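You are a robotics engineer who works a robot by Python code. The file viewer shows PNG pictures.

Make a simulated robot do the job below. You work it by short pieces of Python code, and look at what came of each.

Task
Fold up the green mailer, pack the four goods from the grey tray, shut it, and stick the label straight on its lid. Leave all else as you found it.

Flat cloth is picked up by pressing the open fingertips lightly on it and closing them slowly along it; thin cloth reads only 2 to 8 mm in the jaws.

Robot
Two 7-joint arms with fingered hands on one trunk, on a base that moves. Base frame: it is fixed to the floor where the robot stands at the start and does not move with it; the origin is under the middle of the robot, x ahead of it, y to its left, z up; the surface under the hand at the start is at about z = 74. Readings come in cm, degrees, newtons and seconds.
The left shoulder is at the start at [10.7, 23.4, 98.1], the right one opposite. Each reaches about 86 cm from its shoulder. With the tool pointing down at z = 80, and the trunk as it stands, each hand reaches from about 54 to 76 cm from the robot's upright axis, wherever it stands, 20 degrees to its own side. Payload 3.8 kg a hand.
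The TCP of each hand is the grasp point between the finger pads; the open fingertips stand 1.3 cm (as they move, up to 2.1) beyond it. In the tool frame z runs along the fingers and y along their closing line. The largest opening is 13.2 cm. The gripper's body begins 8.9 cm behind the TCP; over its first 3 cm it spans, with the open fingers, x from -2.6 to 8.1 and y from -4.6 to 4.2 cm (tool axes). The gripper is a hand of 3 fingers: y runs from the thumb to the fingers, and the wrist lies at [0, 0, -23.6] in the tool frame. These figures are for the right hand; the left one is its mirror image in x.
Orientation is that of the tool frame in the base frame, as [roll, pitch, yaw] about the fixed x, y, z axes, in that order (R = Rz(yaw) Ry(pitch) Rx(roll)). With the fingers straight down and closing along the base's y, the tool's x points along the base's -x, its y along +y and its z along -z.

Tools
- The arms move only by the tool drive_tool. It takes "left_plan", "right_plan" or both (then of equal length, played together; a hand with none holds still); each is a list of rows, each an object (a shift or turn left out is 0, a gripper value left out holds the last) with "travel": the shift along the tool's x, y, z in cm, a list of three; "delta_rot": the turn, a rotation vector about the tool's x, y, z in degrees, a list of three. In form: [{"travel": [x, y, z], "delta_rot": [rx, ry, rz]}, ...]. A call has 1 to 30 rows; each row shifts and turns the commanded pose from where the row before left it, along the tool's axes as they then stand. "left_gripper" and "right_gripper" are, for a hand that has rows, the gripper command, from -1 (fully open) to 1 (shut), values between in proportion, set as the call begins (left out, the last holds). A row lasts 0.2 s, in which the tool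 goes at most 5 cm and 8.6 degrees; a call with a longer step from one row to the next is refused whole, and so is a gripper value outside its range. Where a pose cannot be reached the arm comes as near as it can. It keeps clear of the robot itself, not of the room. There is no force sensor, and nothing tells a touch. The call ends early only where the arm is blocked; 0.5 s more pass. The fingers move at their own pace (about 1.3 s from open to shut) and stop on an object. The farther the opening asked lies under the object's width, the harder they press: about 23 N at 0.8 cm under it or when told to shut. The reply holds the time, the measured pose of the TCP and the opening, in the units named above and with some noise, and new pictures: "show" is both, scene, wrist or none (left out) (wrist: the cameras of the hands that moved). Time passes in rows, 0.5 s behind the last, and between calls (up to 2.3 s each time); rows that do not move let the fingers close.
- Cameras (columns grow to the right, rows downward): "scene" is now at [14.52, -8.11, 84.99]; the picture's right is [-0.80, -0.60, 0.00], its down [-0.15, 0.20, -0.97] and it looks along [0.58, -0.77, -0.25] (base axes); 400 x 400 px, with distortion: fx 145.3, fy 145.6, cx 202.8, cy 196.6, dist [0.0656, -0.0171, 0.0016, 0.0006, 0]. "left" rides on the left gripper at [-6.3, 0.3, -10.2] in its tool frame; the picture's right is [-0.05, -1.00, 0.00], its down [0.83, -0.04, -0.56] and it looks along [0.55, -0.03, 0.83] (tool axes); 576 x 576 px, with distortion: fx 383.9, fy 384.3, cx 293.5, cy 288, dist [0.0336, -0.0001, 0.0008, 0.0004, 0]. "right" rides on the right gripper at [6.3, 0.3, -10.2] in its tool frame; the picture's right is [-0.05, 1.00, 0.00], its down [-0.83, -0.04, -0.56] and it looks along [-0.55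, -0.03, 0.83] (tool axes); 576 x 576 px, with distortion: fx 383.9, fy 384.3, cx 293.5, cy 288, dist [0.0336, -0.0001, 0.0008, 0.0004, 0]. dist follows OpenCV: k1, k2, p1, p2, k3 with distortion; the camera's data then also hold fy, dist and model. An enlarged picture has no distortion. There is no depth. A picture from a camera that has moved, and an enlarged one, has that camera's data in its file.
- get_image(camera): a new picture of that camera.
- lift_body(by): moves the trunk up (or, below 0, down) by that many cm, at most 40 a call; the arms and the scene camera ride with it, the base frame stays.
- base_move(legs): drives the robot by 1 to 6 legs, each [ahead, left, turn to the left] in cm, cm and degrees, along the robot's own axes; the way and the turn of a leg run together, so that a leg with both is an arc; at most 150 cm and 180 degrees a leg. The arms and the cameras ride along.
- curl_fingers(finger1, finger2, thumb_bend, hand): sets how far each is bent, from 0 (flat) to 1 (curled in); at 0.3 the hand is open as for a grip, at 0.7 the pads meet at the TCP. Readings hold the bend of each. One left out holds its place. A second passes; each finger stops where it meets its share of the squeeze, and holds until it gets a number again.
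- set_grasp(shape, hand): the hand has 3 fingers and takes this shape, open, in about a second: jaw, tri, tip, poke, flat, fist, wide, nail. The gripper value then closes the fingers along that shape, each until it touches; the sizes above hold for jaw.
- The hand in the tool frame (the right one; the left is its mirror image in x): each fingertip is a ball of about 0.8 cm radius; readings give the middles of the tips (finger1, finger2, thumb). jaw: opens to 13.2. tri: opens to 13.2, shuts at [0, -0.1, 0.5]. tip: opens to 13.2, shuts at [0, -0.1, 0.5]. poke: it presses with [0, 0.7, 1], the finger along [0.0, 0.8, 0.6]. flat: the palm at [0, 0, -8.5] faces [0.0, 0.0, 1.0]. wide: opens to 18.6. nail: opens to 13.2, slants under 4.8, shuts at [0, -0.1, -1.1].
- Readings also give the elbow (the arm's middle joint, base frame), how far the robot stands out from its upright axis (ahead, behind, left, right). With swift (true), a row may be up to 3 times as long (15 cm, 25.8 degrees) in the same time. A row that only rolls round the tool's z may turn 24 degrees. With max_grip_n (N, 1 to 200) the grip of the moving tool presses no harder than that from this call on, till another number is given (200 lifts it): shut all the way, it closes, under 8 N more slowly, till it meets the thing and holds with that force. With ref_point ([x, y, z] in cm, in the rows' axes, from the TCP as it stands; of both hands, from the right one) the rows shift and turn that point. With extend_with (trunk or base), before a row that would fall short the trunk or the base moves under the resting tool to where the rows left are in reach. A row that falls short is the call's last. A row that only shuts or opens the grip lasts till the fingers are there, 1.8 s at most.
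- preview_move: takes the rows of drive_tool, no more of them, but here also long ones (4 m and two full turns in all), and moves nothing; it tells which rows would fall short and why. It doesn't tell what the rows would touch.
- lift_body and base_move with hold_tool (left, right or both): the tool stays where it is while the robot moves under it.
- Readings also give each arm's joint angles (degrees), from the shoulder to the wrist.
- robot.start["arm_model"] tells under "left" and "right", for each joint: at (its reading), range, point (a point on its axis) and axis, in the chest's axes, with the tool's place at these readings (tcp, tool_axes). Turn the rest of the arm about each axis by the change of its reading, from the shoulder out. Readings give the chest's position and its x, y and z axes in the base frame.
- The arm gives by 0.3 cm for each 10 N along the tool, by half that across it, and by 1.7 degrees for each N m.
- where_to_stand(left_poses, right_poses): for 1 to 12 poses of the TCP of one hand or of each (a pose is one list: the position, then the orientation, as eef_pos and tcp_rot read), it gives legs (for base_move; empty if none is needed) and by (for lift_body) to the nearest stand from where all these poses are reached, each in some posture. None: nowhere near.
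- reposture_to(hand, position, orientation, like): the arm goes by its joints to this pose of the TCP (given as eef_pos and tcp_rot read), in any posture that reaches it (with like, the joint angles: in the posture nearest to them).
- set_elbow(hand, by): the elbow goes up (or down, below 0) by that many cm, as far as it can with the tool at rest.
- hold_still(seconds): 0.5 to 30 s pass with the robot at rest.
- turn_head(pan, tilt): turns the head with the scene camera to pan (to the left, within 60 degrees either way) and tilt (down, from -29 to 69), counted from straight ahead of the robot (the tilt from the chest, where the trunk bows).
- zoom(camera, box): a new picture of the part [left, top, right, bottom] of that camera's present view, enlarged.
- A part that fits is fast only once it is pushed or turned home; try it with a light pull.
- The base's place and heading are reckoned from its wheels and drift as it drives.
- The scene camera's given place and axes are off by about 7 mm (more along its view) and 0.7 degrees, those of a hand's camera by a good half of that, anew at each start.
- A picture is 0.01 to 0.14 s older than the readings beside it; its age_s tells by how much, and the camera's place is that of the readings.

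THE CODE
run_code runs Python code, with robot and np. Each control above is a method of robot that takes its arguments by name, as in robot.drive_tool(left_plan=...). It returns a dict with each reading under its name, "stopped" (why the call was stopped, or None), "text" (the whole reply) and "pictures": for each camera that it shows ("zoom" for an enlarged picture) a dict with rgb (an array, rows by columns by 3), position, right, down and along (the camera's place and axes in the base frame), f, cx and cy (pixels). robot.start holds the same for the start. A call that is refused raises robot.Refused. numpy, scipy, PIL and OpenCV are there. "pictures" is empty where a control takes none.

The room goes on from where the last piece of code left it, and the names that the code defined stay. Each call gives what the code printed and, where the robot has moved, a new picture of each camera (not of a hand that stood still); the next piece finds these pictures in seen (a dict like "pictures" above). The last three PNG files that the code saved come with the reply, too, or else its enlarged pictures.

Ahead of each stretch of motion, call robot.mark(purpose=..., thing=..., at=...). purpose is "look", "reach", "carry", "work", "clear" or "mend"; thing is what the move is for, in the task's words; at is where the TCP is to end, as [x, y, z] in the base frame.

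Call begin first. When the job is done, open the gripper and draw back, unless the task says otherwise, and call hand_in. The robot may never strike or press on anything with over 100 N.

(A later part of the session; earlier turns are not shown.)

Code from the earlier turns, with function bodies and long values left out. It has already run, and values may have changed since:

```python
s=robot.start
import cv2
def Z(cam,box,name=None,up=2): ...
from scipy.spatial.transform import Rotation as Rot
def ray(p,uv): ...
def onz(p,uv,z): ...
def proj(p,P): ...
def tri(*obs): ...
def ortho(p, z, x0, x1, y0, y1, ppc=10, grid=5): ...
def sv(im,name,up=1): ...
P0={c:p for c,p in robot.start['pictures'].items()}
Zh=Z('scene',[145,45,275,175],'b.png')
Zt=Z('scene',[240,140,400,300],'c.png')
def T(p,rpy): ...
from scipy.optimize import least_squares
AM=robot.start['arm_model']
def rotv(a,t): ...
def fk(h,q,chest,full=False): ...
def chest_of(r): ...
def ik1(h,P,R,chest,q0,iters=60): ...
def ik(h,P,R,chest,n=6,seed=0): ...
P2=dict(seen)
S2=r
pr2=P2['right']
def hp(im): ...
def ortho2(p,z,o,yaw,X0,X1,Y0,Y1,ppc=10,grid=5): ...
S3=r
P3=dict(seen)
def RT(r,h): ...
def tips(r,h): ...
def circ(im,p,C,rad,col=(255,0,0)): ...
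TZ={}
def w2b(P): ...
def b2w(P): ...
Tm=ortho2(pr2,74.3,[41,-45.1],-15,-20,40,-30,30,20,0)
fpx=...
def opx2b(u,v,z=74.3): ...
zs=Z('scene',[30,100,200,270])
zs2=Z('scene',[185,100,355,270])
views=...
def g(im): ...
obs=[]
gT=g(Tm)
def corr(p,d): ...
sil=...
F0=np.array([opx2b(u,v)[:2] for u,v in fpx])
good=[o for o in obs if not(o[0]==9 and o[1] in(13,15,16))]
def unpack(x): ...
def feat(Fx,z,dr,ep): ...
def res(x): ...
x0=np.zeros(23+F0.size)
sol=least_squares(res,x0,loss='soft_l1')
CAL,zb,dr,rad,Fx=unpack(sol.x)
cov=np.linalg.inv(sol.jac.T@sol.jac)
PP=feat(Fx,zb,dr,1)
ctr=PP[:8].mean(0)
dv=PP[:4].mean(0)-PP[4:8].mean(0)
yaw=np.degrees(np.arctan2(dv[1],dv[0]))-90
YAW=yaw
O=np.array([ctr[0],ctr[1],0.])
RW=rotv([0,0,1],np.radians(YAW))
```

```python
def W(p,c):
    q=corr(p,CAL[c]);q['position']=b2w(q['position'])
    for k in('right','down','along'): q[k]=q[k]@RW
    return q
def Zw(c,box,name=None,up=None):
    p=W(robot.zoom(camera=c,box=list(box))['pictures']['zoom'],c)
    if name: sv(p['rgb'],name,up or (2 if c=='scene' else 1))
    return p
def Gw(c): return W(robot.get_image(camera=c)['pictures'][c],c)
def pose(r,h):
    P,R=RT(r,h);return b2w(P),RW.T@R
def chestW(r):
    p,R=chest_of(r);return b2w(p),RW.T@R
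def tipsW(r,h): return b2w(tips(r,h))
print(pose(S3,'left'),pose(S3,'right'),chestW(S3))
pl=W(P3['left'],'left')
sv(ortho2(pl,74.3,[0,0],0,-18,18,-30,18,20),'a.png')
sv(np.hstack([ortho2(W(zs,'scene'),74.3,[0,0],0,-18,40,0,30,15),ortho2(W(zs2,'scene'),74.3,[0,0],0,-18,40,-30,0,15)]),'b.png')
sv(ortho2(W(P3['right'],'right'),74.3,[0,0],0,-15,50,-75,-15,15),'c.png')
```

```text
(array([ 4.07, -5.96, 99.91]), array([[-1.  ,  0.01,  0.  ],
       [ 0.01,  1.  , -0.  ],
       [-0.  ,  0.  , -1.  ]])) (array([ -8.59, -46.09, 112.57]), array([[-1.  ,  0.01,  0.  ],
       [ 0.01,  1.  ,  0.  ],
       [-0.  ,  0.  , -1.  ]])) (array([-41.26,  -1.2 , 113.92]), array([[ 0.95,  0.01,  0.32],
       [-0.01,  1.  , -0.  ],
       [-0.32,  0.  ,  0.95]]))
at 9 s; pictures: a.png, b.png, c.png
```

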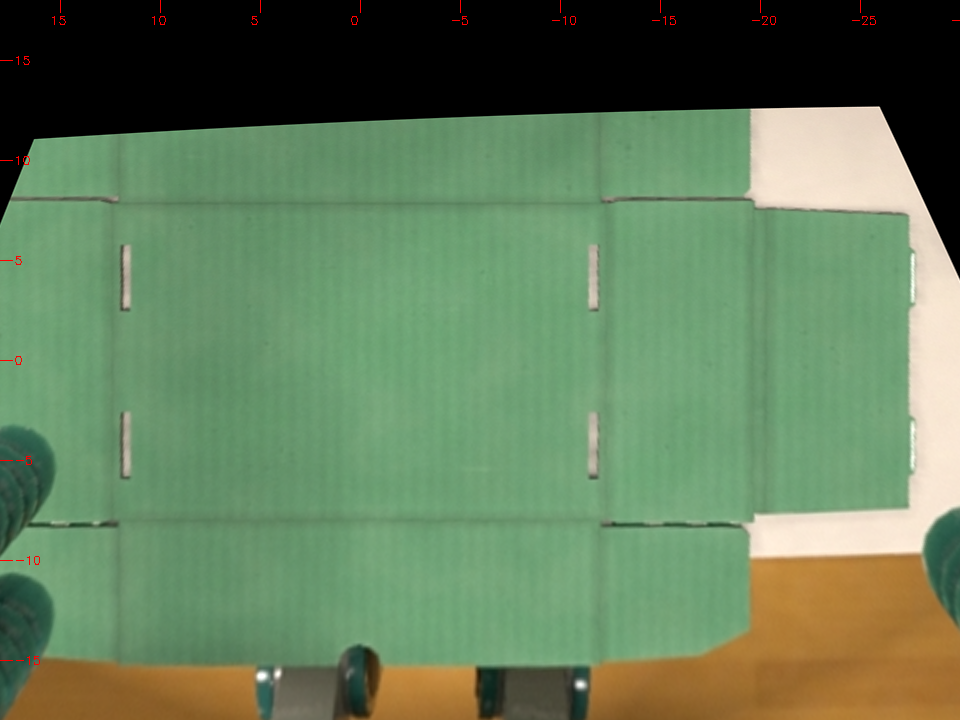

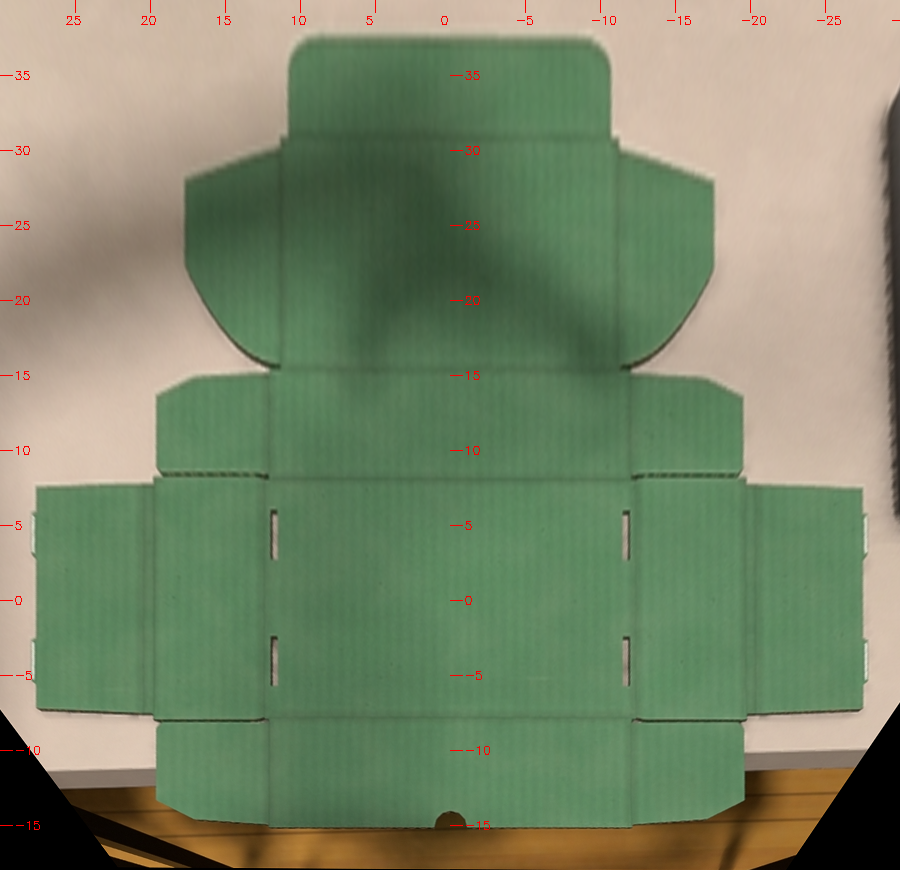

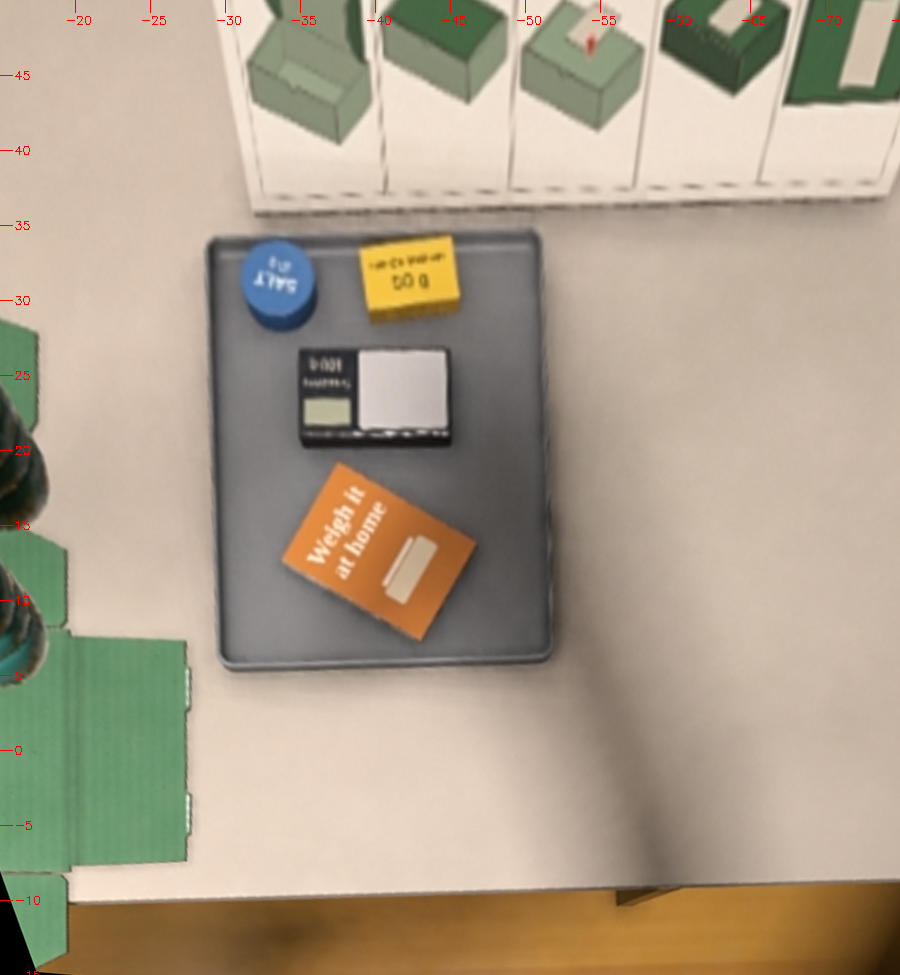

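```python
pz=corr(Zh,CAL['scene']);Pl,Rl=RT(s,'left')
def onx(uv,xt):
    d=ray(pz,np.array(uv)/2)[0];o=pz['position'];n=Rl[:,0]
    t=((Pl+xt*n-o)@n)/(d@n);return (o+t*d-Pl)@Rl
for nm,uv,xt in [('fb',(287,368),2.0),('fp',(181,530),2.1),('fd',(143,655),2.0),('ft',(142,732),1.2),('tb',(497,400),0),('tp',(592,550),0.9),('td',(629,660),0.8),('tt',(624,730),0),('palmL',(228,280),0),('palmR',(561,290),0),('wrL',(284,100),0),('wrR',(515,100),0),('fp_edge',(148,530),2.1),('tp_edge',(625,543),0.9)]:
    print(nm,onx(uv,xt))
def unit(v): v=np.array(v,float);return v/np.linalg.norm(v)
def frame(z,y):
    z=unit(z);y=np.array(y,float);y=unit(y-(y@z)*z);return np.c_[np.cross(y,z),y,z]
def rows_from(P,R,poses):
    rows=[]
    for P1,R1 in poses:
        rows.append({'travel':[float(v) for v in R.T@(P1-P)],'delta_rot':[float(v) for v in np.degrees(Rot.from_matrix(R.T@R1).as_rotvec())]});P,R=P1,R1
    return rows
def ang(R0,R1): return np.degrees(np.linalg.norm(Rot.from_matrix(R0.T@R1).as_rotvec()))
def lerp(a,b,t):
    return a[0]+(b[0]-a[0])*t, a[1]@Rot.from_rotvec(Rot.from_matrix(a[1].T@b[1]).as_rotvec()*t).as_matrix()
def seg(a,b,v=4.0,w=8.0,n=None):
    a=(np.array(a[0],float),a[1]);b=(np.array(b[0],float),b[1])
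    n=n or max(1,int(np.ceil(max(np.linalg.norm(b[0]-a[0])/v,ang(a[1],b[1])/w)-1e-6)))
    return [lerp(a,b,(i+1)/n) for i in range(n)]
def about(ps,pt,axis,deg):
    Rr=rotv(axis,np.radians(deg));pt=np.array(pt,float);return pt+Rr@(np.array(ps[0],float)-pt),Rr@ps[1]
ST=S3
CMD={h:pose(ST,h) for h in('left','right')}
def prev(**kw):
    a={h+'_plan':rows_from(*CMD[h],kw[h]) for h in kw}
    r=robot.preview_move(**a);print(r['text']);return r
G=(np.array([-13.2,4.5,74.2]),frame([1,-1,0],[0,0,1]))
print(ang(CMD['left'][1],G[1]))
r=prev(left=[(np.array([-19.,12,90]),lerp(CMD['left'],G,0.6)[1]),(G[0]-7*G[1][:,2],G[1]),G]+[about(G,[-7.95,0,74.2],[0,1,0],a) for a in(30,60,90,120)])
print({k:v for k,v in r.items() if k!='text'})
```

```text
fb [ 2.    2.89 -9.05]
fp [ 2.1   5.74 -5.1 ]
fd [ 2.    6.91 -1.91]
ft [1.2  7.16 0.2 ]
tb [-0.   -3.1  -9.04]
tp [ 0.9  -5.87 -4.97]
td [ 0.8  -7.26 -1.92]
tt [ 0.   -7.58  0.17]
palmL [ -0.     4.42 -11.73]
palmR [ -0.    -4.79 -11.85]
wrL [ -0.     2.85 -15.89]
wrR [ -0.    -3.26 -16.21]
fp_edge [ 2.1   6.6  -5.08]
tp_edge [ 0.9  -6.83 -5.18]
148.08473014323508
left hand would fall short: row 1, 2, 3, 4, 5, 6, 7 (row 1: joint 4, 6 at its end (1 is at the shoulder); short by 14.4 cm and 40.0 degrees; another posture of the arm reaches the last pose; with extend_with the robot looks for a place from which the rows are in reach)
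left fingertips at the last pose, as now bent (base frame): [[43.4, -41.1, 75.5], [43.0, -39.2, 74.0], [30.7, -36.8, 82.2]]
{'stopped': None, 'left hand would fall short': 'row 1, 2, 3, 4, 5, 6, 7 (row 1: joint 4, 6 at its end (1 is at the shoulder); short by 14.4 cm and 40.0 degrees; another posture of the arm reaches the last pose; with extend_with the robot looks for a place from which the rows are in reach)', 'left fingertips at the last pose, as now bent (base frame)': [[43.4, -41.1, 75.5], [43.0, -39.2, 74.0], [30.7, -36.8, 82.2]], 'pictures': {}}
at 9 s; pictures: scene
```

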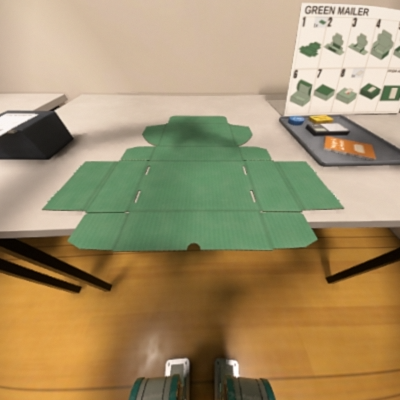

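```python
def ikn(h,ps,q0,chest=None,iters=80,pref=None,k=0.15):
    chest=chest or chestW(ST)
    P,R=ps;lo,hi=np.array(AM[h]['range']).T
    q=np.array(q0,float);mid=(lo+hi)/2;rg=(hi-lo)/2
    for it in range(iters):
        p,Rt,pts,axs=fk(h,q,chest,True)
        e=np.r_[P-p,20*Rot.from_matrix(R@Rt.T).as_rotvec()]
        J=np.r_[np.cross(axs,p-pts).T,20*axs.T]
        u=(q-mid)/rg
        gq=-np.sign(u)*np.maximum(np.abs(u)-0.7,0)*30
        if pref is not None: gq=gq+k*(np.array(pref)-q)
        n=np.linalg.svd(J)[2][-1]
        dq=np.degrees(J.T@np.linalg.solve(J@J.T+1.0*np.eye(6),e))
        dn=n*(n@gq)*(it<iters-10)
        dq=dq+dn
        m=np.abs(dq).max()
        if m>15: dq*=15/m
        q=np.clip(q+dq,lo,hi)
        if np.linalg.norm(e)<0.02 and np.abs(dn).max()<0.05: break
    return q,np.linalg.norm(e)
def track(h,poses,q0=None,show=True,chest=None):
    q=np.array(ST[h+'_joint angles'] if q0 is None else q0,float);out=[]
    for ps in poses:
        q,e=ikn(h,ps,q,chest=chest,iters=25);out.append(q)
        if show:
            pts=fk(h,q,chest or chestW(ST),True)[2]
            print(np.round(ps[0],1),np.round(q).astype(int),'e%.1f'%e,'elb',np.round(pts[3]),'wr',np.round(pts[5]))
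    return out
def jpath(h,a,b,q0=None,q1=None,v=4.3,w=8.0):
    ch=chestW(ST);q0=np.array(ST[h+'_joint angles'] if q0 is None else q0,float)
    f=[fk(h,q0+(q1-q0)*t,ch) for t in np.linspace(0,1,101)]
    f=[(p,Rot.from_matrix(R).as_matrix()) for p,R in f]
    d0=(a[0]-f[0][0],Rot.from_matrix(a[1]@f[0][1].T).as_rotvec());d1=(b[0]-f[-1][0],Rot.from_matrix(b[1]@f[-1][1].T).as_rotvec())
    f=[(p+d0[0]*(1-t)+d1[0]*t,Rot.from_rotvec(d0[1]*(1-t)+d1[1]*t).as_matrix()@R) for (p,R),t in zip(f,np.linspace(0,1,101))]
    return resample(f,v,w)
def resample(f,v=4.3,w=8.0,n=None):
    c=np.r_[0,np.cumsum([max(np.linalg.norm(f[i+1][0]-f[i][0])/v,ang(f[i][1],f[i+1][1])/w,1e-9) for i in range(len(f)-1)])]
    n=n or max(1,int(np.ceil(c[-1])));out=[]
    for t in np.linspace(0,c[-1],n+1)[1:]:
        i=min(np.searchsorted(c,t)-1,len(f)-2);out.append(lerp(f[i],f[i+1],(t-c[i])/(c[i+1]-c[i])))
    return out
G=(np.array([-12.9,4.2,74.2]),frame([1,-1,0],[0,0,1]))
PRE=(G[0]+[-6,3,0.3],G[1])
qL=np.array(ST['left_joint angles'])
for q0 in(qL,[0,40,-40,90,-60,60,0],[0,40,-40,90,60,60,0],[0,40,-40,90,-60,-60,0],[0,40,-40,90,100,-60,0]):
    q,e=ikn('left',PRE,q0,iters=200);print(np.round(q),round(e,2),fk('left',q,chestW(ST),True)[2][3])
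q1,e=ikn('left',PRE,qL,iters=200)
pa=jpath('left',CMD['left'],PRE,q1=q1)
qs=track('left',pa+[G]+[about(G,[-7.95,0,74.2],[0,1,0],a) for a in range(15,121,15)])
r=prev(left=pa+[G])
```

```text
[  83.  -23. -147.  127. -164.  115.   14.] 28.02 [-18.5    2.79  96.12]
[-22.  28. -27. 113. -25.  30.  27.] 0.0 [-57.59  36.62  90.29]
[ -5.  48. -53. 113.  39.  34. -29.] 0.0 [-47.22  45.6   91.5 ]
[-25.  20. -20. 112. -42.  35.  41.] 0.0 [-59.59  32.8   89.99]
[  0.  51. -60. 114.  49.  38. -36.] 0.0 [-44.45  46.67  91.77]
[ 3.8 -5.3 96.6] [120  31 -83  88 -82  88 -11] e0.0 elb [ -5.  22. 123.] wr [  2.  -8. 120.]
[ 3.3 -4.6 93.6] [124  29 -93  93 -84  83  -8] e0.0 elb [ -5.  20. 124.] wr [ -1.  -9. 116.]
[ 2.8 -3.8 90.8] [125  26 -99  97 -89  81  -4] e0.0 elb [ -6.  18. 124.] wr [ -4.  -9. 113.]
[ 2.2 -3.  88.3] [ 125   22 -103  100  -96   81    1] e0.0 elb [ -6.  16. 124.] wr [ -7. -10. 109.]
[ 1.5 -2.2 86.1] [ 124   19 -107  104 -103   83    6] e0.0 elb [ -6.  15. 122.] wr [-10. -10. 106.]
[ 0.8 -1.4 84.1] [ 124   14 -111  107 -109   85   11] e0.0 elb [ -6.  13. 121.] wr [-13.  -9. 102.]
[-0.  -0.7 82.3] [ 123    9 -116  109 -115   88   16] e0.0 elb [ -7.  10. 120.] wr [-16.  -8.  98.]
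[-0.9 -0.  80.7] [ 124    3 -123  110 -119   89   22] e0.0 elb [ -8.   7. 119.] wr [-19.  -7.  95.]
[-1.9  0.6 79.3] [ 122   -3 -128  111 -123   93   27] e0.0 elb [ -9.   5. 116.] wr [-21.  -6.  91.]
[-2.9  1.2 78. ] [ 119   -9 -134  111 -126   98   31] e0.0 elb [-10.   3. 114.] wr [-24.  -4.  88.]
[-4.1  1.7 76.9] [ 115  -13 -139  111 -130  104   33] e0.0 elb [-12.   2. 111.] wr [-26.  -2.  85.]
[-5.3  2.2 76. ] [ 110  -17 -145  110 -134  110   34] e0.0 elb [-13.   1. 108.] wr [-28.   1.  82.]
[-6.6  2.7 75.2] [ 104  -19 -147  109 -139  115   33] e3.1 elb [-14.   2. 105.] wr [-31.   2.  80.]
[-8.1  3.2 74.6] [ 100  -23 -147  109 -140  115   34] e8.4 elb [-16.   1. 103.] wr [-35.   1.  80.]
[-9.7  3.7 74.1] [  96  -23 -147  109 -144  115   32] e12.5 elb [-16.   1. 101.] wr [-37.   2.  80.]
[-11.3   4.2  73.8] [  91  -23 -147  111 -150  115   29] e16.7 elb [-17.   2.  99.] wr [-40.   3.  80.]
[-13.1   4.8  73.7] [  88  -23 -147  114 -158  115   23] e20.8 elb [-18.   2.  98.] wr [-42.   4.  81.]
[-15.    5.5  73.7] [  85  -23 -147  118 -164  115   17] e24.3 elb [-18.   3.  97.] wr [-44.   5.  83.]
[-16.9   6.3  74. ] [  84  -23 -147  122 -164  115   16] e26.1 elb [-18.   3.  96.] wr [-45.   6.  84.]
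[-18.9   7.2  74.5] [  83  -23 -147  127 -164  115   14] e28.0 elb [-19.   3.  96.] wr [-46.   8.  86.]
[-12.9   4.2  74.2] [  94  -23 -147  120 -164  115   15] e22.3 elb [-17.   1. 100.] wr [-40.   6.  83.]
[-12.7   4.2  75.5] [ 104  -23 -147  129 -164  115   28] e18.2 elb [-15.   0. 104.] wr [-38.   8.  86.]
[-12.2   4.2  76.7] [ 115  -23 -147  136 -164  115   44] e15.1 elb [-15.  -1. 109.] wr [-35.  10.  89.]
[-11.5   4.2  77.7] [ 126  -23 -147  141 -164  113   63] e15.3 elb [-16.  -3. 114.] wr [-32.  11.  92.]
[-10.4   4.2  78.5] [ 135  -23 -147  144 -164  106   83] e17.5 elb [-17.  -4. 117.] wr [-30.  11.  95.]
[-9.2  4.2 79. ] [ 140  -23 -147  144 -164  104  107] e22.5 elb [-18.  -4. 119.] wr [-29.  10.  96.]
[-8.   4.2 79.2] [ 141  -23 -147  144 -164  113  140] e31.0 elb [-18.  -4. 120.] wr [-28.  10.  96.]
[-6.7  4.2 79. ] [ 136  -23 -147  141 -164  115  172] e38.8 elb [-17.  -4. 118.] wr [-29.  10.  94.]
[-5.5  4.2 78.5] [ 134  -23 -147  141 -164  115  172] e37.5 elb [-17.  -4. 117.] wr [-29.  10.  93.]
left hand would fall short: row 13, 14, 15, 16, 17, 18, 19, 20, 21 (row 13: joint 3, 6 at its end (1 is at the shoulder); short by 0.9 cm and 4.0 degrees; another posture of the arm reaches the last pose; with extend_with the robot looks for a place from which the rows are in reach)
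left fingertips at the last pose, as now bent (base frame): [[29.0, -37.6, 81.6], [31.1, -36.4, 81.6], [30.1, -36.9, 66.7]]
at 9 s; pictures: scene
```

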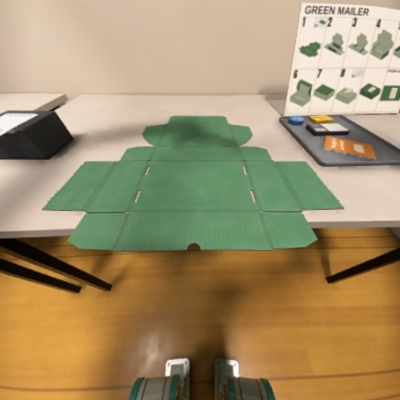

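```python
q1,e=ikn('left',PRE,[-15,35,-35,113,-10,30,15],iters=200);print(q1,e)
pa=jpath('left',CMD['left'],PRE,q1=q1)
fold=[about(G,[-7.95,0,74.2],[0,1,0],a) for a in range(15,121,15)]
qs=track('left',pa+[G]+fold)
r=prev(left=pa+[G]+fold[1::2])
```

```text
[-19.18  33.27 -32.34 112.69  -9.26  27.63  13.1 ] 0.0008554698455806525
[ 2.1 -6.5 97. ] [113  33 -76  85 -75  88 -12] e0.0 elb [ -4.  24. 120.] wr [  5.  -5. 120.]
[-0.1 -7.1 94.6] [111  34 -78  87 -69  82 -13] e0.0 elb [ -4.  24. 119.] wr [  5.  -4. 117.]
[-2.3 -7.7 92.6] [106  34 -77  88 -66  80 -13] e0.0 elb [ -4.  25. 116.] wr [  6.  -3. 114.]
[-4.4 -8.2 91.1] [102  35 -76  89 -63  77 -12] e0.0 elb [ -4.  26. 114.] wr [  6.  -2. 111.]
[-6.5 -8.7 89.9] [ 97  35 -75  90 -59  74 -12] e0.0 elb [ -5.  28. 111.] wr [  5.  -0. 109.]
[-8.4 -9.1 89. ] [ 92  36 -74  91 -56  72 -12] e0.0 elb [ -5.  29. 109.] wr [  5.   1. 106.]
[-10.2  -9.5  88.5] [ 88  36 -73  92 -53  69 -12] e0.0 elb [ -6.  30. 106.] wr [  5.   2. 103.]
[-11.7  -9.9  88.2] [ 83  36 -72  93 -50  67 -12] e0.0 elb [ -7.  31. 104.] wr [  4.   3. 100.]
[-13.  -10.1  88. ] [ 78  37 -70  94 -46  65 -12] e0.0 elb [ -8.  32. 102.] wr [ 3.  4. 98.]
[-14.1 -10.3  88. ] [ 74  37 -69  95 -43  63 -12] e0.0 elb [-10.  33. 100.] wr [ 2.  5. 95.]
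[-14.9 -10.4  88.1] [ 69  38 -68  96 -40  60 -12] e0.0 elb [-11.  34.  98.] wr [ 1.  7. 93.]
[-15.5 -10.3  88.2] [ 64  38 -67  97 -36  58 -12] e0.0 elb [-13.  35.  96.] wr [-1.  8. 91.]
[-15.9 -10.2  88.3] [ 60  38 -65  98 -33  56 -12] e0.0 elb [-15.  36.  94.] wr [-2.  9. 89.]
[-16.1  -9.9  88.4] [ 55  39 -64  99 -30  54 -12] e0.0 elb [-16.  36.  93.] wr [-4. 10. 87.]
[-16.1  -9.5  88.3] [ 50  39 -63 100 -26  53 -12] e0.0 elb [-19.  37.  91.] wr [-5. 11. 85.]
[-16.   -8.9  88.2] [ 46  40 -61 101 -23  51 -12] e0.0 elb [-21.  38.  90.] wr [-7. 12. 83.]
[-15.8  -8.2  87.9] [ 41  40 -60 102 -19  49 -12] e0.0 elb [-23.  39.  89.] wr [-9. 14. 81.]
[-15.6  -7.4  87.4] [ 36  40 -58 103 -16  47 -12] e0.0 elb [-26.  40.  88.] wr [-11.  15.  80.]
[-15.3  -6.4  86.7] [ 31  40 -57 104 -13  45 -12] e0.0 elb [-28.  40.  88.] wr [-14.  16.  79.]
[-15.1  -5.3  85.9] [ 26  41 -55 105 -10  44 -12] e0.0 elb [-31.  41.  87.] wr [-16.  17.  78.]
[-14.9  -4.   84.9] [ 21  41 -53 106  -6  42 -11] e0.0 elb [-33.  41.  87.] wr [-18.  18.  77.]
[-14.8  -2.7  83.8] [ 17  41 -52 107  -3  40 -11] e0.0 elb [-36.  42.  87.] wr [-21.  19.  76.]
[-15.   -1.2  82.4] [ 12  41 -50 108   0  38 -11] e0.0 elb [-39.  42.  87.] wr [-23.  20.  75.]
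[-15.2   0.3  81. ] [  7  41 -48 109   3  36 -10] e0.0 elb [-42.  42.  87.] wr [-25.  21.  75.]
[-15.8   2.   79.5] [  2  41 -47 110   6  34 -10] e0.0 elb [-44.  43.  88.] wr [-28.  22.  74.]
[-16.5   3.7  77.8] [ -3  41 -45 111  10  32  -9] e0.0 elb [-47.  43.  89.] wr [-31.  22.  74.]
[-17.6   5.4  76.2] [ -8  41 -43 112  13  30  -9] e0.0 elb [-50.  43.  90.] wr [-33.  23.  74.]
[-18.9   7.2  74.5] [-14  41 -41 113  16  28  -8] e0.0 elb [-52.  43.  91.] wr [-36.  24.  74.]
[-12.9   4.2  74.2] [ -5  36 -41 110  17  21  -7] e0.0 elb [-48.  40.  87.] wr [-30.  21.  74.]
[-12.7   4.2  75.5] [ -7  37 -37 122  24   1  -2] e0.0 elb [-49.  41.  88.] wr [-29.  21.  80.]
[-12.2   4.2  76.7] [ -7  35 -31 131  30 -21   5] e0.0 elb [-49.  41.  88.] wr [-27.  21.  85.]
[-11.5   4.2  77.7] [ -2  33 -26 136  36 -43  16] e0.0 elb [-46.  40.  87.] wr [-23.  21.  90.]
[-10.4   4.2  78.5] [  7  33 -22 136  45 -61  28] e0.0 elb [-41.  39.  85.] wr [-19.  21.  93.]
[-9.2  4.2 79. ] [ 17  32 -18 132  56 -74  38] e0.0 elb [-35.  39.  85.] wr [-14.  21.  95.]
[-8.   4.2 79.2] [ 26  33 -18 123  68 -81  47] e0.0 elb [-30.  39.  86.] wr [-8. 21. 96.]
[-6.7  4.2 79. ] [ 35  37 -23 111  82 -83  53] e0.0 elb [-25.  39.  88.] wr [-2. 21. 95.]
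[-5.5  4.2 78.5] [ 44  39 -30  98  96 -83  55] e0.0 elb [-21.  39.  91.] wr [ 3. 21. 93.]
Traceback (most recent call last):
  File "code19", line 6, in <module>
    r=prev(left=pa+[G]+fold[1::2])
  File "code17", line 29, in prev
    r=robot.preview_move(**a);print(r['text']);return r
Refused: the rows must be a list of 1 to 30 entries
at 9 s; pictures: none, as the robot has not moved
```

```python
from scipy.interpolate import CubicSpline, PchipInterpolator
def spline(ws,v=4.3,w=8.0,n=None):
    ws=[(np.array(p,float),R) for p,R in ws]
    d=np.r_[0,np.cumsum([max(np.linalg.norm(ws[i+1][0]-ws[i][0])/v,ang(ws[i][1],ws[i+1][1])/w,1e-3) for i in range(len(ws)-1)])]
    cs=PchipInterpolator(d,np.array([p for p,R in ws]));f=[]
    for t in np.linspace(0,d[-1],40*len(ws)):
        i=min(max(np.searchsorted(d,t)-1,0),len(ws)-2)
        f.append((cs(t),lerp(ws[i],ws[i+1],(t-d[i])/(d[i+1]-d[i]))[1]))
    return resample(f,v,w,n)
def gw(wd): return float(np.clip(1-wd/6.6,-1,1))
def mark(purpose,thing,P): robot.mark(purpose=purpose,thing=thing,at=[float(v) for v in np.round(w2b(P),1)])
def report(r,hs=('left','right')):
    for h in hs:
        P,R=pose(r,h)
        print(h,'tcp',P,'err',P-CMD[h][0],'aerr',np.degrees(Rot.from_matrix(R@CMD[h][1].T).as_rotvec()).round(1),'w',r[h+'_width'],'q',np.round(r[h+'_joint angles']).astype(int))
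    print('t',r['time_s'],'stopped',r['stopped'],'chest',chestW(r)[0])
    for k in r:
        if 'short' in k or 'note' in k or 'block' in k: print(k,r[k])
def go(left=None,right=None,lg=None,rg=None,quiet=False,**kw):
    global ST
    pl={h:list(p) for h,p in(('left',left),('right',right)) if p}
    n=max(len(p) for p in pl.values())
    for h in pl: pl[h]+= [pl[h][-1]]*(n-len(pl[h]))
    for i in range(0,n,30):
        a={h+'_plan':rows_from(*CMD[h],pl[h][i:i+30]) for h in pl}
        if i==0:
            if lg is not None: a['left_gripper']=lg
            if rg is not None: a['right_gripper']=rg
        r=robot.drive_tool(**a,**kw);ST=r
        for h in pl: CMD[h]=(np.array(pl[h][i:i+30][-1][0],float),pl[h][i:i+30][-1][1])
        if r['stopped'] or any('short' in k for k in r):
            print('!!',r['text']);report(r,pl)
            for h in pl: CMD[h]=pose(r,h)
            raise RuntimeError('stopped')
    if not quiet: report(r,pl)
    return r
a=CMD['left']
pa=spline([a,([-10,3,89],lerp(a,PRE,0.55)[1]),([-17,7,77],lerp(a,PRE,0.93)[1]),([-17.5,6.5,74.4],G[1])])
qs=track('left',pa+[G]+fold)
r=prev(left=pa+[G]+fold[1::2])
```

```text
[ 2.5 -4.9 99.2] [120  35 -80  94 -81  88 -11] e0.0 elb [ -5.  24. 124.] wr [  0.  -6. 123.]
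[ 1.  -4.  98.4] [125  37 -87 103 -83  82  -9] e0.0 elb [ -6.  24. 126.] wr [ -4.  -5. 122.]
[-0.5 -3.  97.5] [127  38 -89 111 -89  81  -6] e0.0 elb [ -6.  24. 127.] wr [ -7.  -5. 120.]
[-1.9 -2.1 96.5] [128  38 -92 119 -95  81  -2] e0.0 elb [ -7.  24. 128.] wr [-11.  -4. 118.]
[-3.3 -1.2 95.5] [ 130   36  -95  126 -102   81    2] e0.0 elb [ -7.  23. 128.] wr [-14.  -3. 116.]
[-4.6 -0.3 94.4] [ 133   34 -100  133 -109   81    7] e0.0 elb [ -7.  22. 129.] wr [-18.  -2. 114.]
[-5.9  0.5 93.3] [ 135   30 -106  138 -117   82   14] e0.0 elb [ -8.  19. 130.] wr [-21.  -0. 111.]
[-7.1  1.3 92.1] [ 137   23 -111  143 -124   86   21] e0.0 elb [ -8.  16. 130.] wr [-24.   1. 109.]
[-8.3  2.  90.9] [ 140   14 -118  144 -130   89   29] e1.5 elb [-10.  11. 130.] wr [-26.   2. 106.]
[-9.5  2.7 89.6] [ 144    1 -125  144 -134   92   41] e2.7 elb [-13.   4. 128.] wr [-28.   3. 102.]
[-10.6   3.4  88.3] [ 143  -11 -131  144 -136   98   48] e2.8 elb [-15.  -1. 124.] wr [-30.   5.  99.]
[-11.8   4.1  86.8] [ 139  -23 -137  144 -135  106   55] e1.8 elb [-18.  -4. 119.] wr [-32.   8.  96.]
[-12.9   4.9  85.2] [ 126  -23 -145  144 -137  115   52] e2.6 elb [-16.  -3. 114.] wr [-33.  11.  94.]
[-14.    5.6  83.6] [ 116  -23 -147  141 -136  115   54] e8.0 elb [-15.  -2. 110.] wr [-35.  11.  91.]
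[-15.    6.2  81.8] [ 107  -23 -147  137 -135  115   53] e13.5 elb [-15.  -0. 106.] wr [-38.  10.  89.]
[-15.9   6.7  80. ] [  99  -23 -147  132 -136  115   49] e18.4 elb [-16.   1. 102.] wr [-40.   9.  87.]
[-16.6   6.9  78.2] [  93  -23 -147  129 -142  115   42] e22.3 elb [-17.   2. 100.] wr [-43.   8.  86.]
[-17.2   7.   76.4] [  89  -23 -147  128 -158  115   26] e25.4 elb [-17.   2.  98.] wr [-44.   8.  86.]
[-17.5   6.5  74.4] [  86  -23 -147  125 -164  115   14] e26.4 elb [-18.   2.  97.] wr [-45.   7.  85.]
[-12.9   4.2  74.2] [  94  -23 -147  120 -164  115   15] e22.3 elb [-17.   1. 100.] wr [-40.   6.  83.]
[-12.7   4.2  75.5] [ 104  -23 -147  129 -164  115   28] e18.2 elb [-15.   0. 104.] wr [-38.   8.  86.]
[-12.2   4.2  76.7] [ 115  -23 -147  136 -164  115   44] e15.1 elb [-15.  -1. 109.] wr [-35.  10.  89.]
[-11.5   4.2  77.7] [ 126  -23 -147  141 -164  113   63] e15.3 elb [-16.  -3. 114.] wr [-32.  11.  92.]
[-10.4   4.2  78.5] [ 135  -23 -147  144 -164  106   83] e17.5 elb [-17.  -4. 117.] wr [-30.  11.  95.]
[-9.2  4.2 79. ] [ 140  -23 -147  144 -164  104  107] e22.5 elb [-18.  -4. 119.] wr [-29.  10.  96.]
[-8.   4.2 79.2] [ 141  -23 -147  144 -164  113  140] e31.0 elb [-18.  -4. 120.] wr [-28.  10.  96.]
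[-6.7  4.2 79. ] [ 136  -23 -147  141 -164  115  172] e38.8 elb [-17.  -4. 118.] wr [-29.  10.  94.]
[-5.5  4.2 78.5] [ 134  -23 -147  141 -164  115  172] e37.5 elb [-17.  -4. 117.] wr [-29.  10.  93.]
left hand would fall short: row 9, 10, 11, 12, 13, 14, 15, 16, 17, 18, 19, 20, 21, 22, 23, 24 (row 9: joint 4 at its end (1 is at the shoulder); short by 1.6 cm and 6.0 degrees; another posture of the arm reaches the last pose; with extend_with the robot looks for a place from which the rows are in reach)
left fingertips at the last pose, as now bent (base frame): [[43.1, -41.3, 75.2], [42.8, -39.5, 73.8], [30.5, -37.0, 82.0]]
at 9 s; pictures: scene
```

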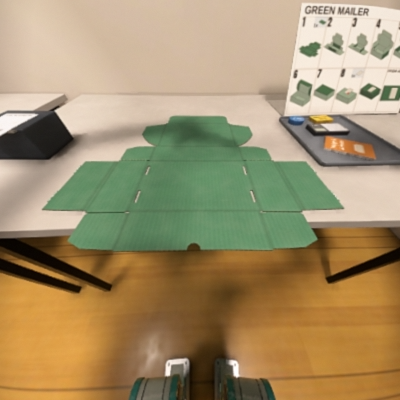

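```python
L1,L2,L3=4.85,3.35,2.25
def finger_pts(tip,sg,dirv=(0,1)):
    b=np.array([2.95*sg,-8.9]);t=np.array(tip[1:]);d=t-L3*np.array(dirv)
    v=d-b;L=min(np.linalg.norm(v),L1+L2-1e-3);u=v/np.linalg.norm(v);a=(L1**2-L2**2+L*L)/(2*L);hh=np.sqrt(max(L1**2-a*a,0))
    n=np.array([u[1],-u[0]])*sg;k=b+a*u+hh*n
    return [np.r_[tip[0],p] for p in(b,k,d,t)]
def hand_sph(h,wd,tipl=None):
    sx=1 if h=='right' else -1;S=[]
    tl=tipl or [(1.2,wd/2+0.8,0.5),(-1.2,wd/2+0.8,0.5),(0,-wd/2-0.85,0.42)]
    for i,t in enumerate(tl):
        pts=finger_pts(t,1 if i<2 else -1)
        for (a,b,r0,r1,nm) in((pts[0],pts[1],1.05,1.0,'prox'),(pts[1],pts[2],0.95,0.88,'mid'),(pts[2],pts[3],0.85,0.8,'dist')):
            for u in np.linspace(0,1,6): S.append((a+(b-a)*u,r0+(r1-r0)*u,'f%d'%i+nm))
    for y in(-1.9,0,1.9):
        for z in(-11.3,-13): S.append((np.array([0,y,z]),2.8,'palm'))
    for z in(-16,-19): S.append((np.array([0,0,z]),3.4,'neck'))
    S.append((np.array([0,0,-23.6]),4.5,'wrist'))
    for u in np.linspace(0,1,4): S.append((np.array([sx*(6.6+0.5*u),0.3,-11-3*u]),1.3,'cam'))
    S.append((np.array([sx*4.3,0,-12]),1.6,'cam'))
    return np.array([a for a,b,c in S]),np.array([b for a,b,c in S]),[c for a,b,c in S]
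def hand_w(h,ps,wd,tipl=None):
    C,r,n=hand_sph(h,wd,tipl);return ps[0]+C@ps[1].T,r,n
def boxdist(C,r,lo,hi):
    d=np.maximum(np.maximum(np.array(lo)-C,C-np.array(hi)),0);return np.linalg.norm(d,axis=1)-r
PRE=(np.array([-18,6.5,74.4]),G[1])
pj=jpath('left',CMD['left'],PRE,q1=q1,v=1,w=2)
t=np.linspace(0,1,len(pj))
bump=np.interp(t,[0,0.3,0.6,0.8,1],[0,0,4,4,0]);bx=np.interp(t,[0,0.3,0.6,0.8,1],[0,2,0,-2,0]);by=np.interp(t,[0,0.4,0.7,1],[0,6,5,0])
pa=resample([CMD['left']]+[(p+[bx[i],by[i],bump[i]],R) for i,(p,R) in enumerate(pj)],4.5,8.4)
qs=track('left',pa+[G]+fold[1::2])
for i,ps in enumerate(pa):
    C,rr,n=hand_w('left',ps,max(4.5,13.2-i*2));d=boxdist(C,rr,[-15.3,-80,71],[60,55,74.3]);dh=np.linalg.norm(C-[-25,-1.5,97],axis=1)-rr
    print(i,round(d.min(),1),n[d.argmin()],round(dh.min(),1),end=' | ')
r=prev(left=pa+[G]+fold[1::2])
```

```text
[ 2.2 -6.2 96.9] [113  33 -76  86 -74  88 -12] e0.0 elb [ -4.  24. 120.] wr [  5.  -4. 120.]
[ 0.3 -6.2 94.5] [110  35 -78  87 -69  83 -14] e0.0 elb [ -4.  25. 118.] wr [  6.  -3. 117.]
[-1.7 -6.3 92.4] [105  36 -77  88 -65  80 -14] e0.0 elb [ -4.  27. 116.] wr [  6.  -1. 114.]
[-3.7 -6.3 90.9] [100  37 -76  89 -61  78 -15] e0.0 elb [ -5.  28. 113.] wr [  7.   1. 111.]
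[-5.5 -6.2 89.7] [ 95  38 -75  90 -58  76 -16] e0.0 elb [ -5.  30. 111.] wr [  7.   2. 108.]
[-7.2 -6.2 88.9] [ 91  39 -73  90 -54  74 -16] e0.0 elb [ -6.  31. 109.] wr [  7.   4. 105.]
[-8.7 -6.  88.3] [ 86  41 -72  91 -50  72 -17] e0.0 elb [ -7.  32. 106.] wr [  6.   6. 102.]
[-9.9 -5.8 88.1] [ 81  42 -71  92 -46  71 -17] e0.0 elb [ -8.  34. 104.] wr [  6.   8. 100.]
[-11.3  -5.5  88.3] [ 76  43 -69  94 -42  69 -17] e0.0 elb [ -9.  35. 102.] wr [ 5.  9. 97.]
[-12.5  -5.1  88.9] [ 72  45 -68  96 -38  67 -16] e0.0 elb [-11.  37. 101.] wr [ 3. 11. 95.]
[-13.5  -4.7  89.5] [ 67  46 -66  98 -33  65 -16] e0.0 elb [-12.  38.  99.] wr [ 2. 13. 93.]
[-14.2  -4.7  90.1] [ 63  47 -65 100 -29  62 -15] e0.0 elb [-14.  39.  98.] wr [ 0. 14. 92.]
[-14.8  -4.6  90.7] [ 58  48 -64 103 -25  59 -14] e0.0 elb [-16.  40.  97.] wr [-2. 15. 90.]
[-15.1  -4.4  91.2] [ 54  49 -62 105 -21  56 -14] e0.0 elb [-18.  41.  96.] wr [-4. 16. 88.]
[-15.2  -4.1  91.5] [ 49  50 -61 107 -17  53 -13] e0.0 elb [-20.  42.  95.] wr [-6. 17. 87.]
[-15.3  -3.6  91.8] [ 44  51 -60 109 -14  50 -13] e0.0 elb [-22.  43.  94.] wr [-8. 18. 86.]
[-15.3  -2.9  91.5] [ 39  51 -58 111 -10  48 -13] e0.0 elb [-24.  44.  93.] wr [-10.  19.  84.]
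[-15.4  -2.1  90.9] [ 34  51 -57 113  -6  46 -14] e0.0 elb [-27.  45.  92.] wr [-13.  20.  83.]
[-15.5  -1.2  90.1] [ 28  52 -55 114  -2  43 -14] e0.0 elb [-30.  45.  91.] wr [-16.  21.  82.]
[-15.6  -0.5  89.1] [ 23  51 -54 115   1  41 -15] e0.0 elb [-32.  46.  91.] wr [-18.  21.  81.]
[-15.9   0.2  88. ] [ 17  50 -53 117   4  38 -16] e0.0 elb [-35.  46.  90.] wr [-21.  22.  80.]
[-16.1   1.   86.4] [ 12  50 -51 117   8  36 -16] e0.0 elb [-38.  46.  90.] wr [-24.  22.  79.]
[-15.9   2.   84.1] [  7  48 -50 116  11  35 -16] e0.0 elb [-41.  45.  90.] wr [-26.  22.  78.]
[-16.    3.   81.8] [  3  47 -49 115  14  34 -16] e0.0 elb [-43.  45.  90.] wr [-28.  23.  77.]
[-16.4   4.1  79.4] [ -2  45 -47 114  17  32 -16] e0.0 elb [-45.  44.  90.] wr [-30.  23.  76.]
[-17.    5.3  76.9] [ -6  44 -46 113  21  30 -15] e0.0 elb [-48.  44.  90.] wr [-32.  23.  75.]
[-18.    6.5  74.4] [-10  42 -45 113  24  28 -15] e0.0 elb [-50.  43.  90.] wr [-35.  23.  74.]
[-12.9   4.2  74.2] [ -3  38 -44 110  25  22 -14] e0.0 elb [-47.  41.  88.] wr [-30.  21.  74.]
[-12.2   4.2  76.7] [ -9  32 -28 131  37 -24  -4] e0.0 elb [-50.  39.  87.] wr [-27.  21.  85.]
[-10.4   4.2  78.5] [  5  26 -17 136  45 -66  22] e0.0 elb [-43.  36.  84.] wr [-19.  21.  93.]
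[-8.   4.2 79.2] [ 25  31 -17 123  67 -83  46] e0.0 elb [-30.  38.  85.] wr [-8. 21. 96.]
[-5.5  4.2 78.5] [ 43  37 -27  97  94 -86  55] e0.0 elb [-21.  38.  90.] wr [ 3. 21. 93.]
0 20.7 f1dist 25.2 | 1 17.7 f1dist 23.2 | 2 15.4 f1dist 21.4 | 3 13.7 f1dist 19.8 | 4 12.6 f1dist 18.5 | 5 11.7 f1dist 17.2 | 6 11.1 f1dist 16.0 | 7 10.9 f1dist 14.9 | 8 10.9 cam 13.4 | 9 10.0 cam 11.8 | 10 9.2 cam 10.4 | 11 8.3 cam 9.3 | 12 7.5 cam 8.4 | 13 6.9 cam 7.8 | 14 6.4 cam 7.4 | 15 6.1 cam 7.2 | 16 5.6 cam 7.3 | 17 4.3 wrist 7.6 | 18 3.0 wrist 7.9 | 19 2.6 wrist 8.3 | 20 3.5 wrist 8.9 | 21 4.7 palm 10.1 | 22 3.1 f2prox 12.0 | 23 1.1 f2prox 13.7 | 24 1.1 f2mid 15.6 | 25 0.3 f2dist 17.6 | 26 1.6 f2dist 19.6 | Traceback (most recent call last):
  File "code21", line 35, in <module>
    r=prev(left=pa+[G]+fold[1::2])
  File "code17", line 29, in prev
    r=robot.preview_move(**a);print(r['text']);return r
Refused: the rows must be a list of 1 to 30 entries
at 9 s; pictures: none, as the robot has not moved
```

```python
PRE=(np.array([-18.5,6,74.3]),G[1])
pj=jpath('left',CMD['left'],PRE,q1=q1,v=1,w=2)
t=np.linspace(0,1,len(pj))
bump=np.interp(t,[0,0.3,0.6,0.75,0.93,1],[0,0,4,4.5,0,0]);bx=np.interp(t,[0,0.3,0.6,0.8,0.93,1],[0,2,0,-2.5,-2.5,0]);by=np.interp(t,[0,0.4,0.7,1],[0,6,6,0])
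pa=resample([CMD['left']]+[(p+[bx[i],by[i],bump[i]],R) for i,(p,R) in enumerate(pj)],4.5,8.4)
m=[]
for i,ps in enumerate(pa):
    C,rr,n=hand_w('left',ps,max(4.5,13.2-i*2));m.append(boxdist(C,rr,[-15.3,-80,71],[60,55,74.3]).min())
print(np.round(m,1))
r=prev(left=pa+[G])
if min(m)>1.2 and not any('short' in k for k in r):
    mark('reach','green mailer front wall',G[0])
    r=go(left=pa,lg=gw(4.5));print(r['text'])
```

```text
[20.7 17.7 15.4 13.7 12.6 11.7 11.1 10.8 10.9  9.9  9.1  8.2  7.5  6.9  6.4  6.1  5.6  4.4  3.3  3.3  4.   4.6  2.4  2.   1.6  1.7  2.1]
every row is in reach
left fingertips at the last pose, as now bent (base frame): [[29.1, -37.6, 81.6], [31.1, -36.4, 81.6], [30.1, -36.9, 66.7]]
left tcp [-18.25   6.2   74.25] err [ 0.25  0.2  -0.05] aerr [ 0.2 -0.4 -0.2] w 4.49 q [-18  32 -33 112  -9  26  12]
t 15.2 stopped None chest [-41.26  -1.2  113.92]
time_s: 15.2
left_eef_pos: [25.09, -33.31, 74.25]
left_tcp_rot: [89.9, -0.4, 30.0]
left_width: 4.49
left_shape: jaw
left_bend: [0.56, 0.56, 0.56]
left_fingertips: [[-1.24, 2.94, 0.43], [1.19, 2.95, 0.46], [0.02, -3.31, 0.47]]
left_joint angles: [-17.6, 32.3, -33.3, 112.3, -9.2, 26.3, 12.5]
left_elbow: [-2.14, 7.61, 89.61]
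right_eef_pos: [21.03, -86.33, 112.58]
right_tcp_rot: [180.0, 0.0, 164.5]
right_width: 13.21
right_shape: jaw
right_bend: [0.3, 0.3, 0.3]
right_fingertips: [[1.22, 7.42, 0.51], [-1.17, 7.45, 0.58], [-0.03, -7.51, 0.43]]
right_joint angles: [-26.9, 108.9, 72.5, 100.5, -66.6, 110.9, 115.8]
right_elbow: [-6.23, -88.58, 124.72]
left joints allow a turn about the tool's z of: [230.0, -220.0]
trunk travel left (down, up): [-43.4, 4.8]
robot x, y, heading: [-0.92, -34.09, -15.4]
stands out: [39.9, 28.0, 47.5, 61.1]
chest position: [0.95, -34.57, 113.92]
chest axes: [[0.9145, -0.2528, -0.3159], [0.2664, 0.9639, 0.0], [0.3044, -0.0842, 0.9488]]
head pan, tilt: [0.0, 48.0]
at 15 s; pictures: scene, left
```

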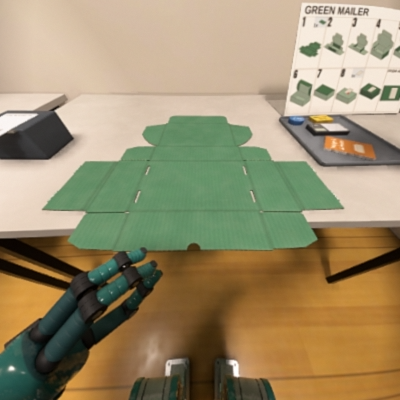

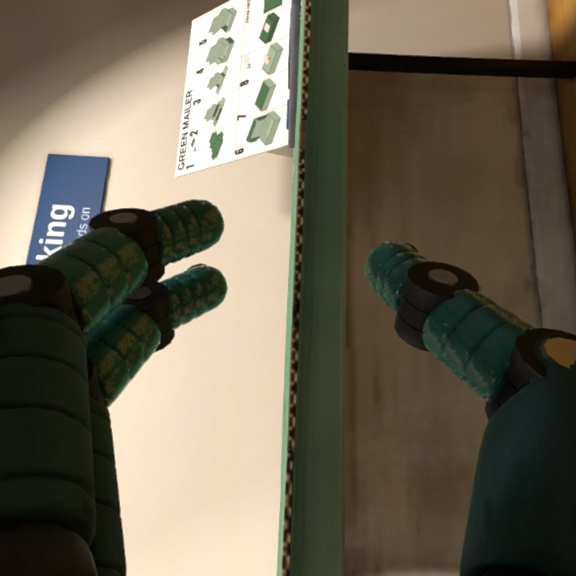

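```python
p=Zw('left',[250,230,370,350],'a.png')
def onplane(p,uv,pt,n):
    d=ray(p,uv);o=p['position'];n=np.array(n,float);return o+d*(((np.array(pt)-o)@n)/(d@n))[:,None]
row=p['rgb'][288].astype(int)
print(p['position'])
for u in range(160,260,3): print(u,row[u],onplane(p,[u,288],[-15.25,0,0],[1,0,0])[0])
```

```text
[-30.04   9.26  74.55]
160 [247 223 194] [-15.25   6.34  74.66]
163 [246 222 193] [-15.25   6.34  74.63]
166 [247 223 194] [-15.25   6.34  74.61]
169 [246 223 193] [-15.25   6.34  74.58]
172 [246 222 193] [-15.25   6.34  74.56]
175 [246 222 193] [-15.25   6.34  74.53]
178 [245 222 192] [-15.25   6.33  74.51]
181 [185 197 159] [-15.25   6.33  74.48]
184 [142 187 143] [-15.25   6.33  74.46]
187 [140 189 143] [-15.25   6.33  74.44]
190 [138 186 142] [-15.25   6.33  74.41]
193 [138 185 142] [-15.25   6.33  74.39]
196 [141 186 142] [-15.25   6.33  74.36]
199 [146 191 147] [-15.25   6.33  74.34]
202 [133 177 135] [-15.25   6.33  74.31]
205 [143 170 133] [-15.25   6.32  74.29]
208 [108  88  62] [-15.25   6.32  74.26]
211 [97 76 54] [-15.25   6.32  74.24]
214 [84 65 46] [-15.25   6.32  74.22]
217 [68 53 37] [-15.25   6.32  74.19]
220 [55 41 29] [-15.25   6.32  74.17]
223 [47 36 25] [-15.25   6.32  74.14]
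226 [41 29 19] [-15.25   6.32  74.12]
229 [33 22 14] [-15.25   6.32  74.09]
232 [27 18 11] [-15.25   6.32  74.07]
235 [25 15  9] [-15.25   6.31  74.04]
238 [28 18 11] [-15.25   6.31  74.02]
241 [38 39 25] [-15.25   6.31  73.99]
244 [43 53 34] [-15.25   6.31  73.97]
247 [43 53 34] [-15.25   6.31  73.95]
250 [44 55 36] [-15.25   6.31  73.92]
253 [42 52 34] [-15.25   6.31  73.9 ]
256 [50 62 40] [-15.25   6.31  73.87]
259 [51 62 40] [-15.25   6.31  73.85]
at 15 s; pictures: a.png
```

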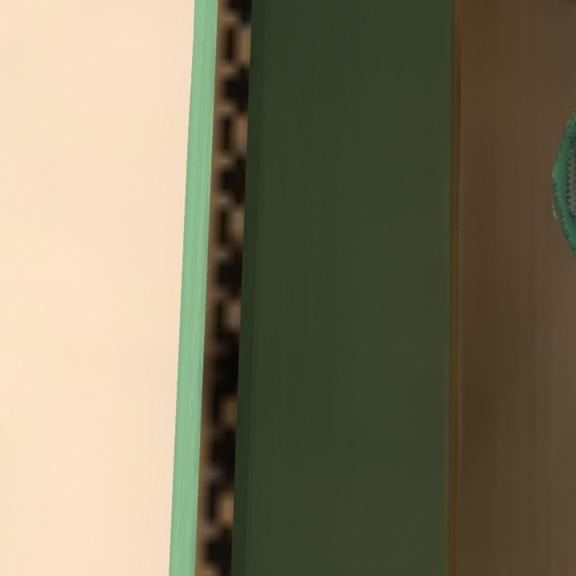

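```python
def sync(*hs):
    for h in hs or('left','right'): CMD[h]=pose(ST,h)
sync()
G=(np.array([-12.8,4.2,74.18]),G[1])
go(left=seg(CMD['left'],G,v=3))
r=go(left=[G],lg=1.0)
print(r['left_fingertips'],r['left_bend'])
HF=np.array([-7.95,0,74.25])
mark('work','green mailer front wall',about(G,HF,[0,1,0],100)[0])
r=go(left=[about(G,HF,[0,1,0],a) for a in np.arange(7,50,7)])
print(r['left_fingertips'],r['left_bend'])
Zw('scene',[60,110,330,300],'a.png')
```

```text
left tcp [-12.88   4.09  74.11] err [-0.08 -0.11 -0.07] aerr [ 0.   0.1 -0.2] w 4.49 q [ -9  30 -34 110  -8  20  15]
t 16.0 stopped None chest [-41.25  -1.2  113.92]
left tcp [-12.91   4.13  74.13] err [-0.11 -0.07 -0.05] aerr [ 0.   0.1 -0.2] w 0.0 q [ -9  30 -34 110  -8  20  15]
t 18.5 stopped None chest [-41.26  -1.2  113.92]
[[-1.22, 0.71, 0.49], [1.23, 0.77, 0.51], [-0.05, -0.69, 0.35]] [0.7, 0.7, 0.71]
left tcp [-11.27   4.24  78.07] err [-0.09  0.04  0.21] aerr [ 0.2 -0.2  0. ] w 0.03 q [ 10  49 -38 138  25 -38  44]
t 20.5 stopped None chest [-41.27  -1.2  113.88]
[[-1.16, 0.48, 0.47], [1.23, 0.89, 0.51], [-0.01, -0.83, 0.38]] [0.72, 0.69, 0.7]
at 21 s; pictures: scene, left, a.png
```

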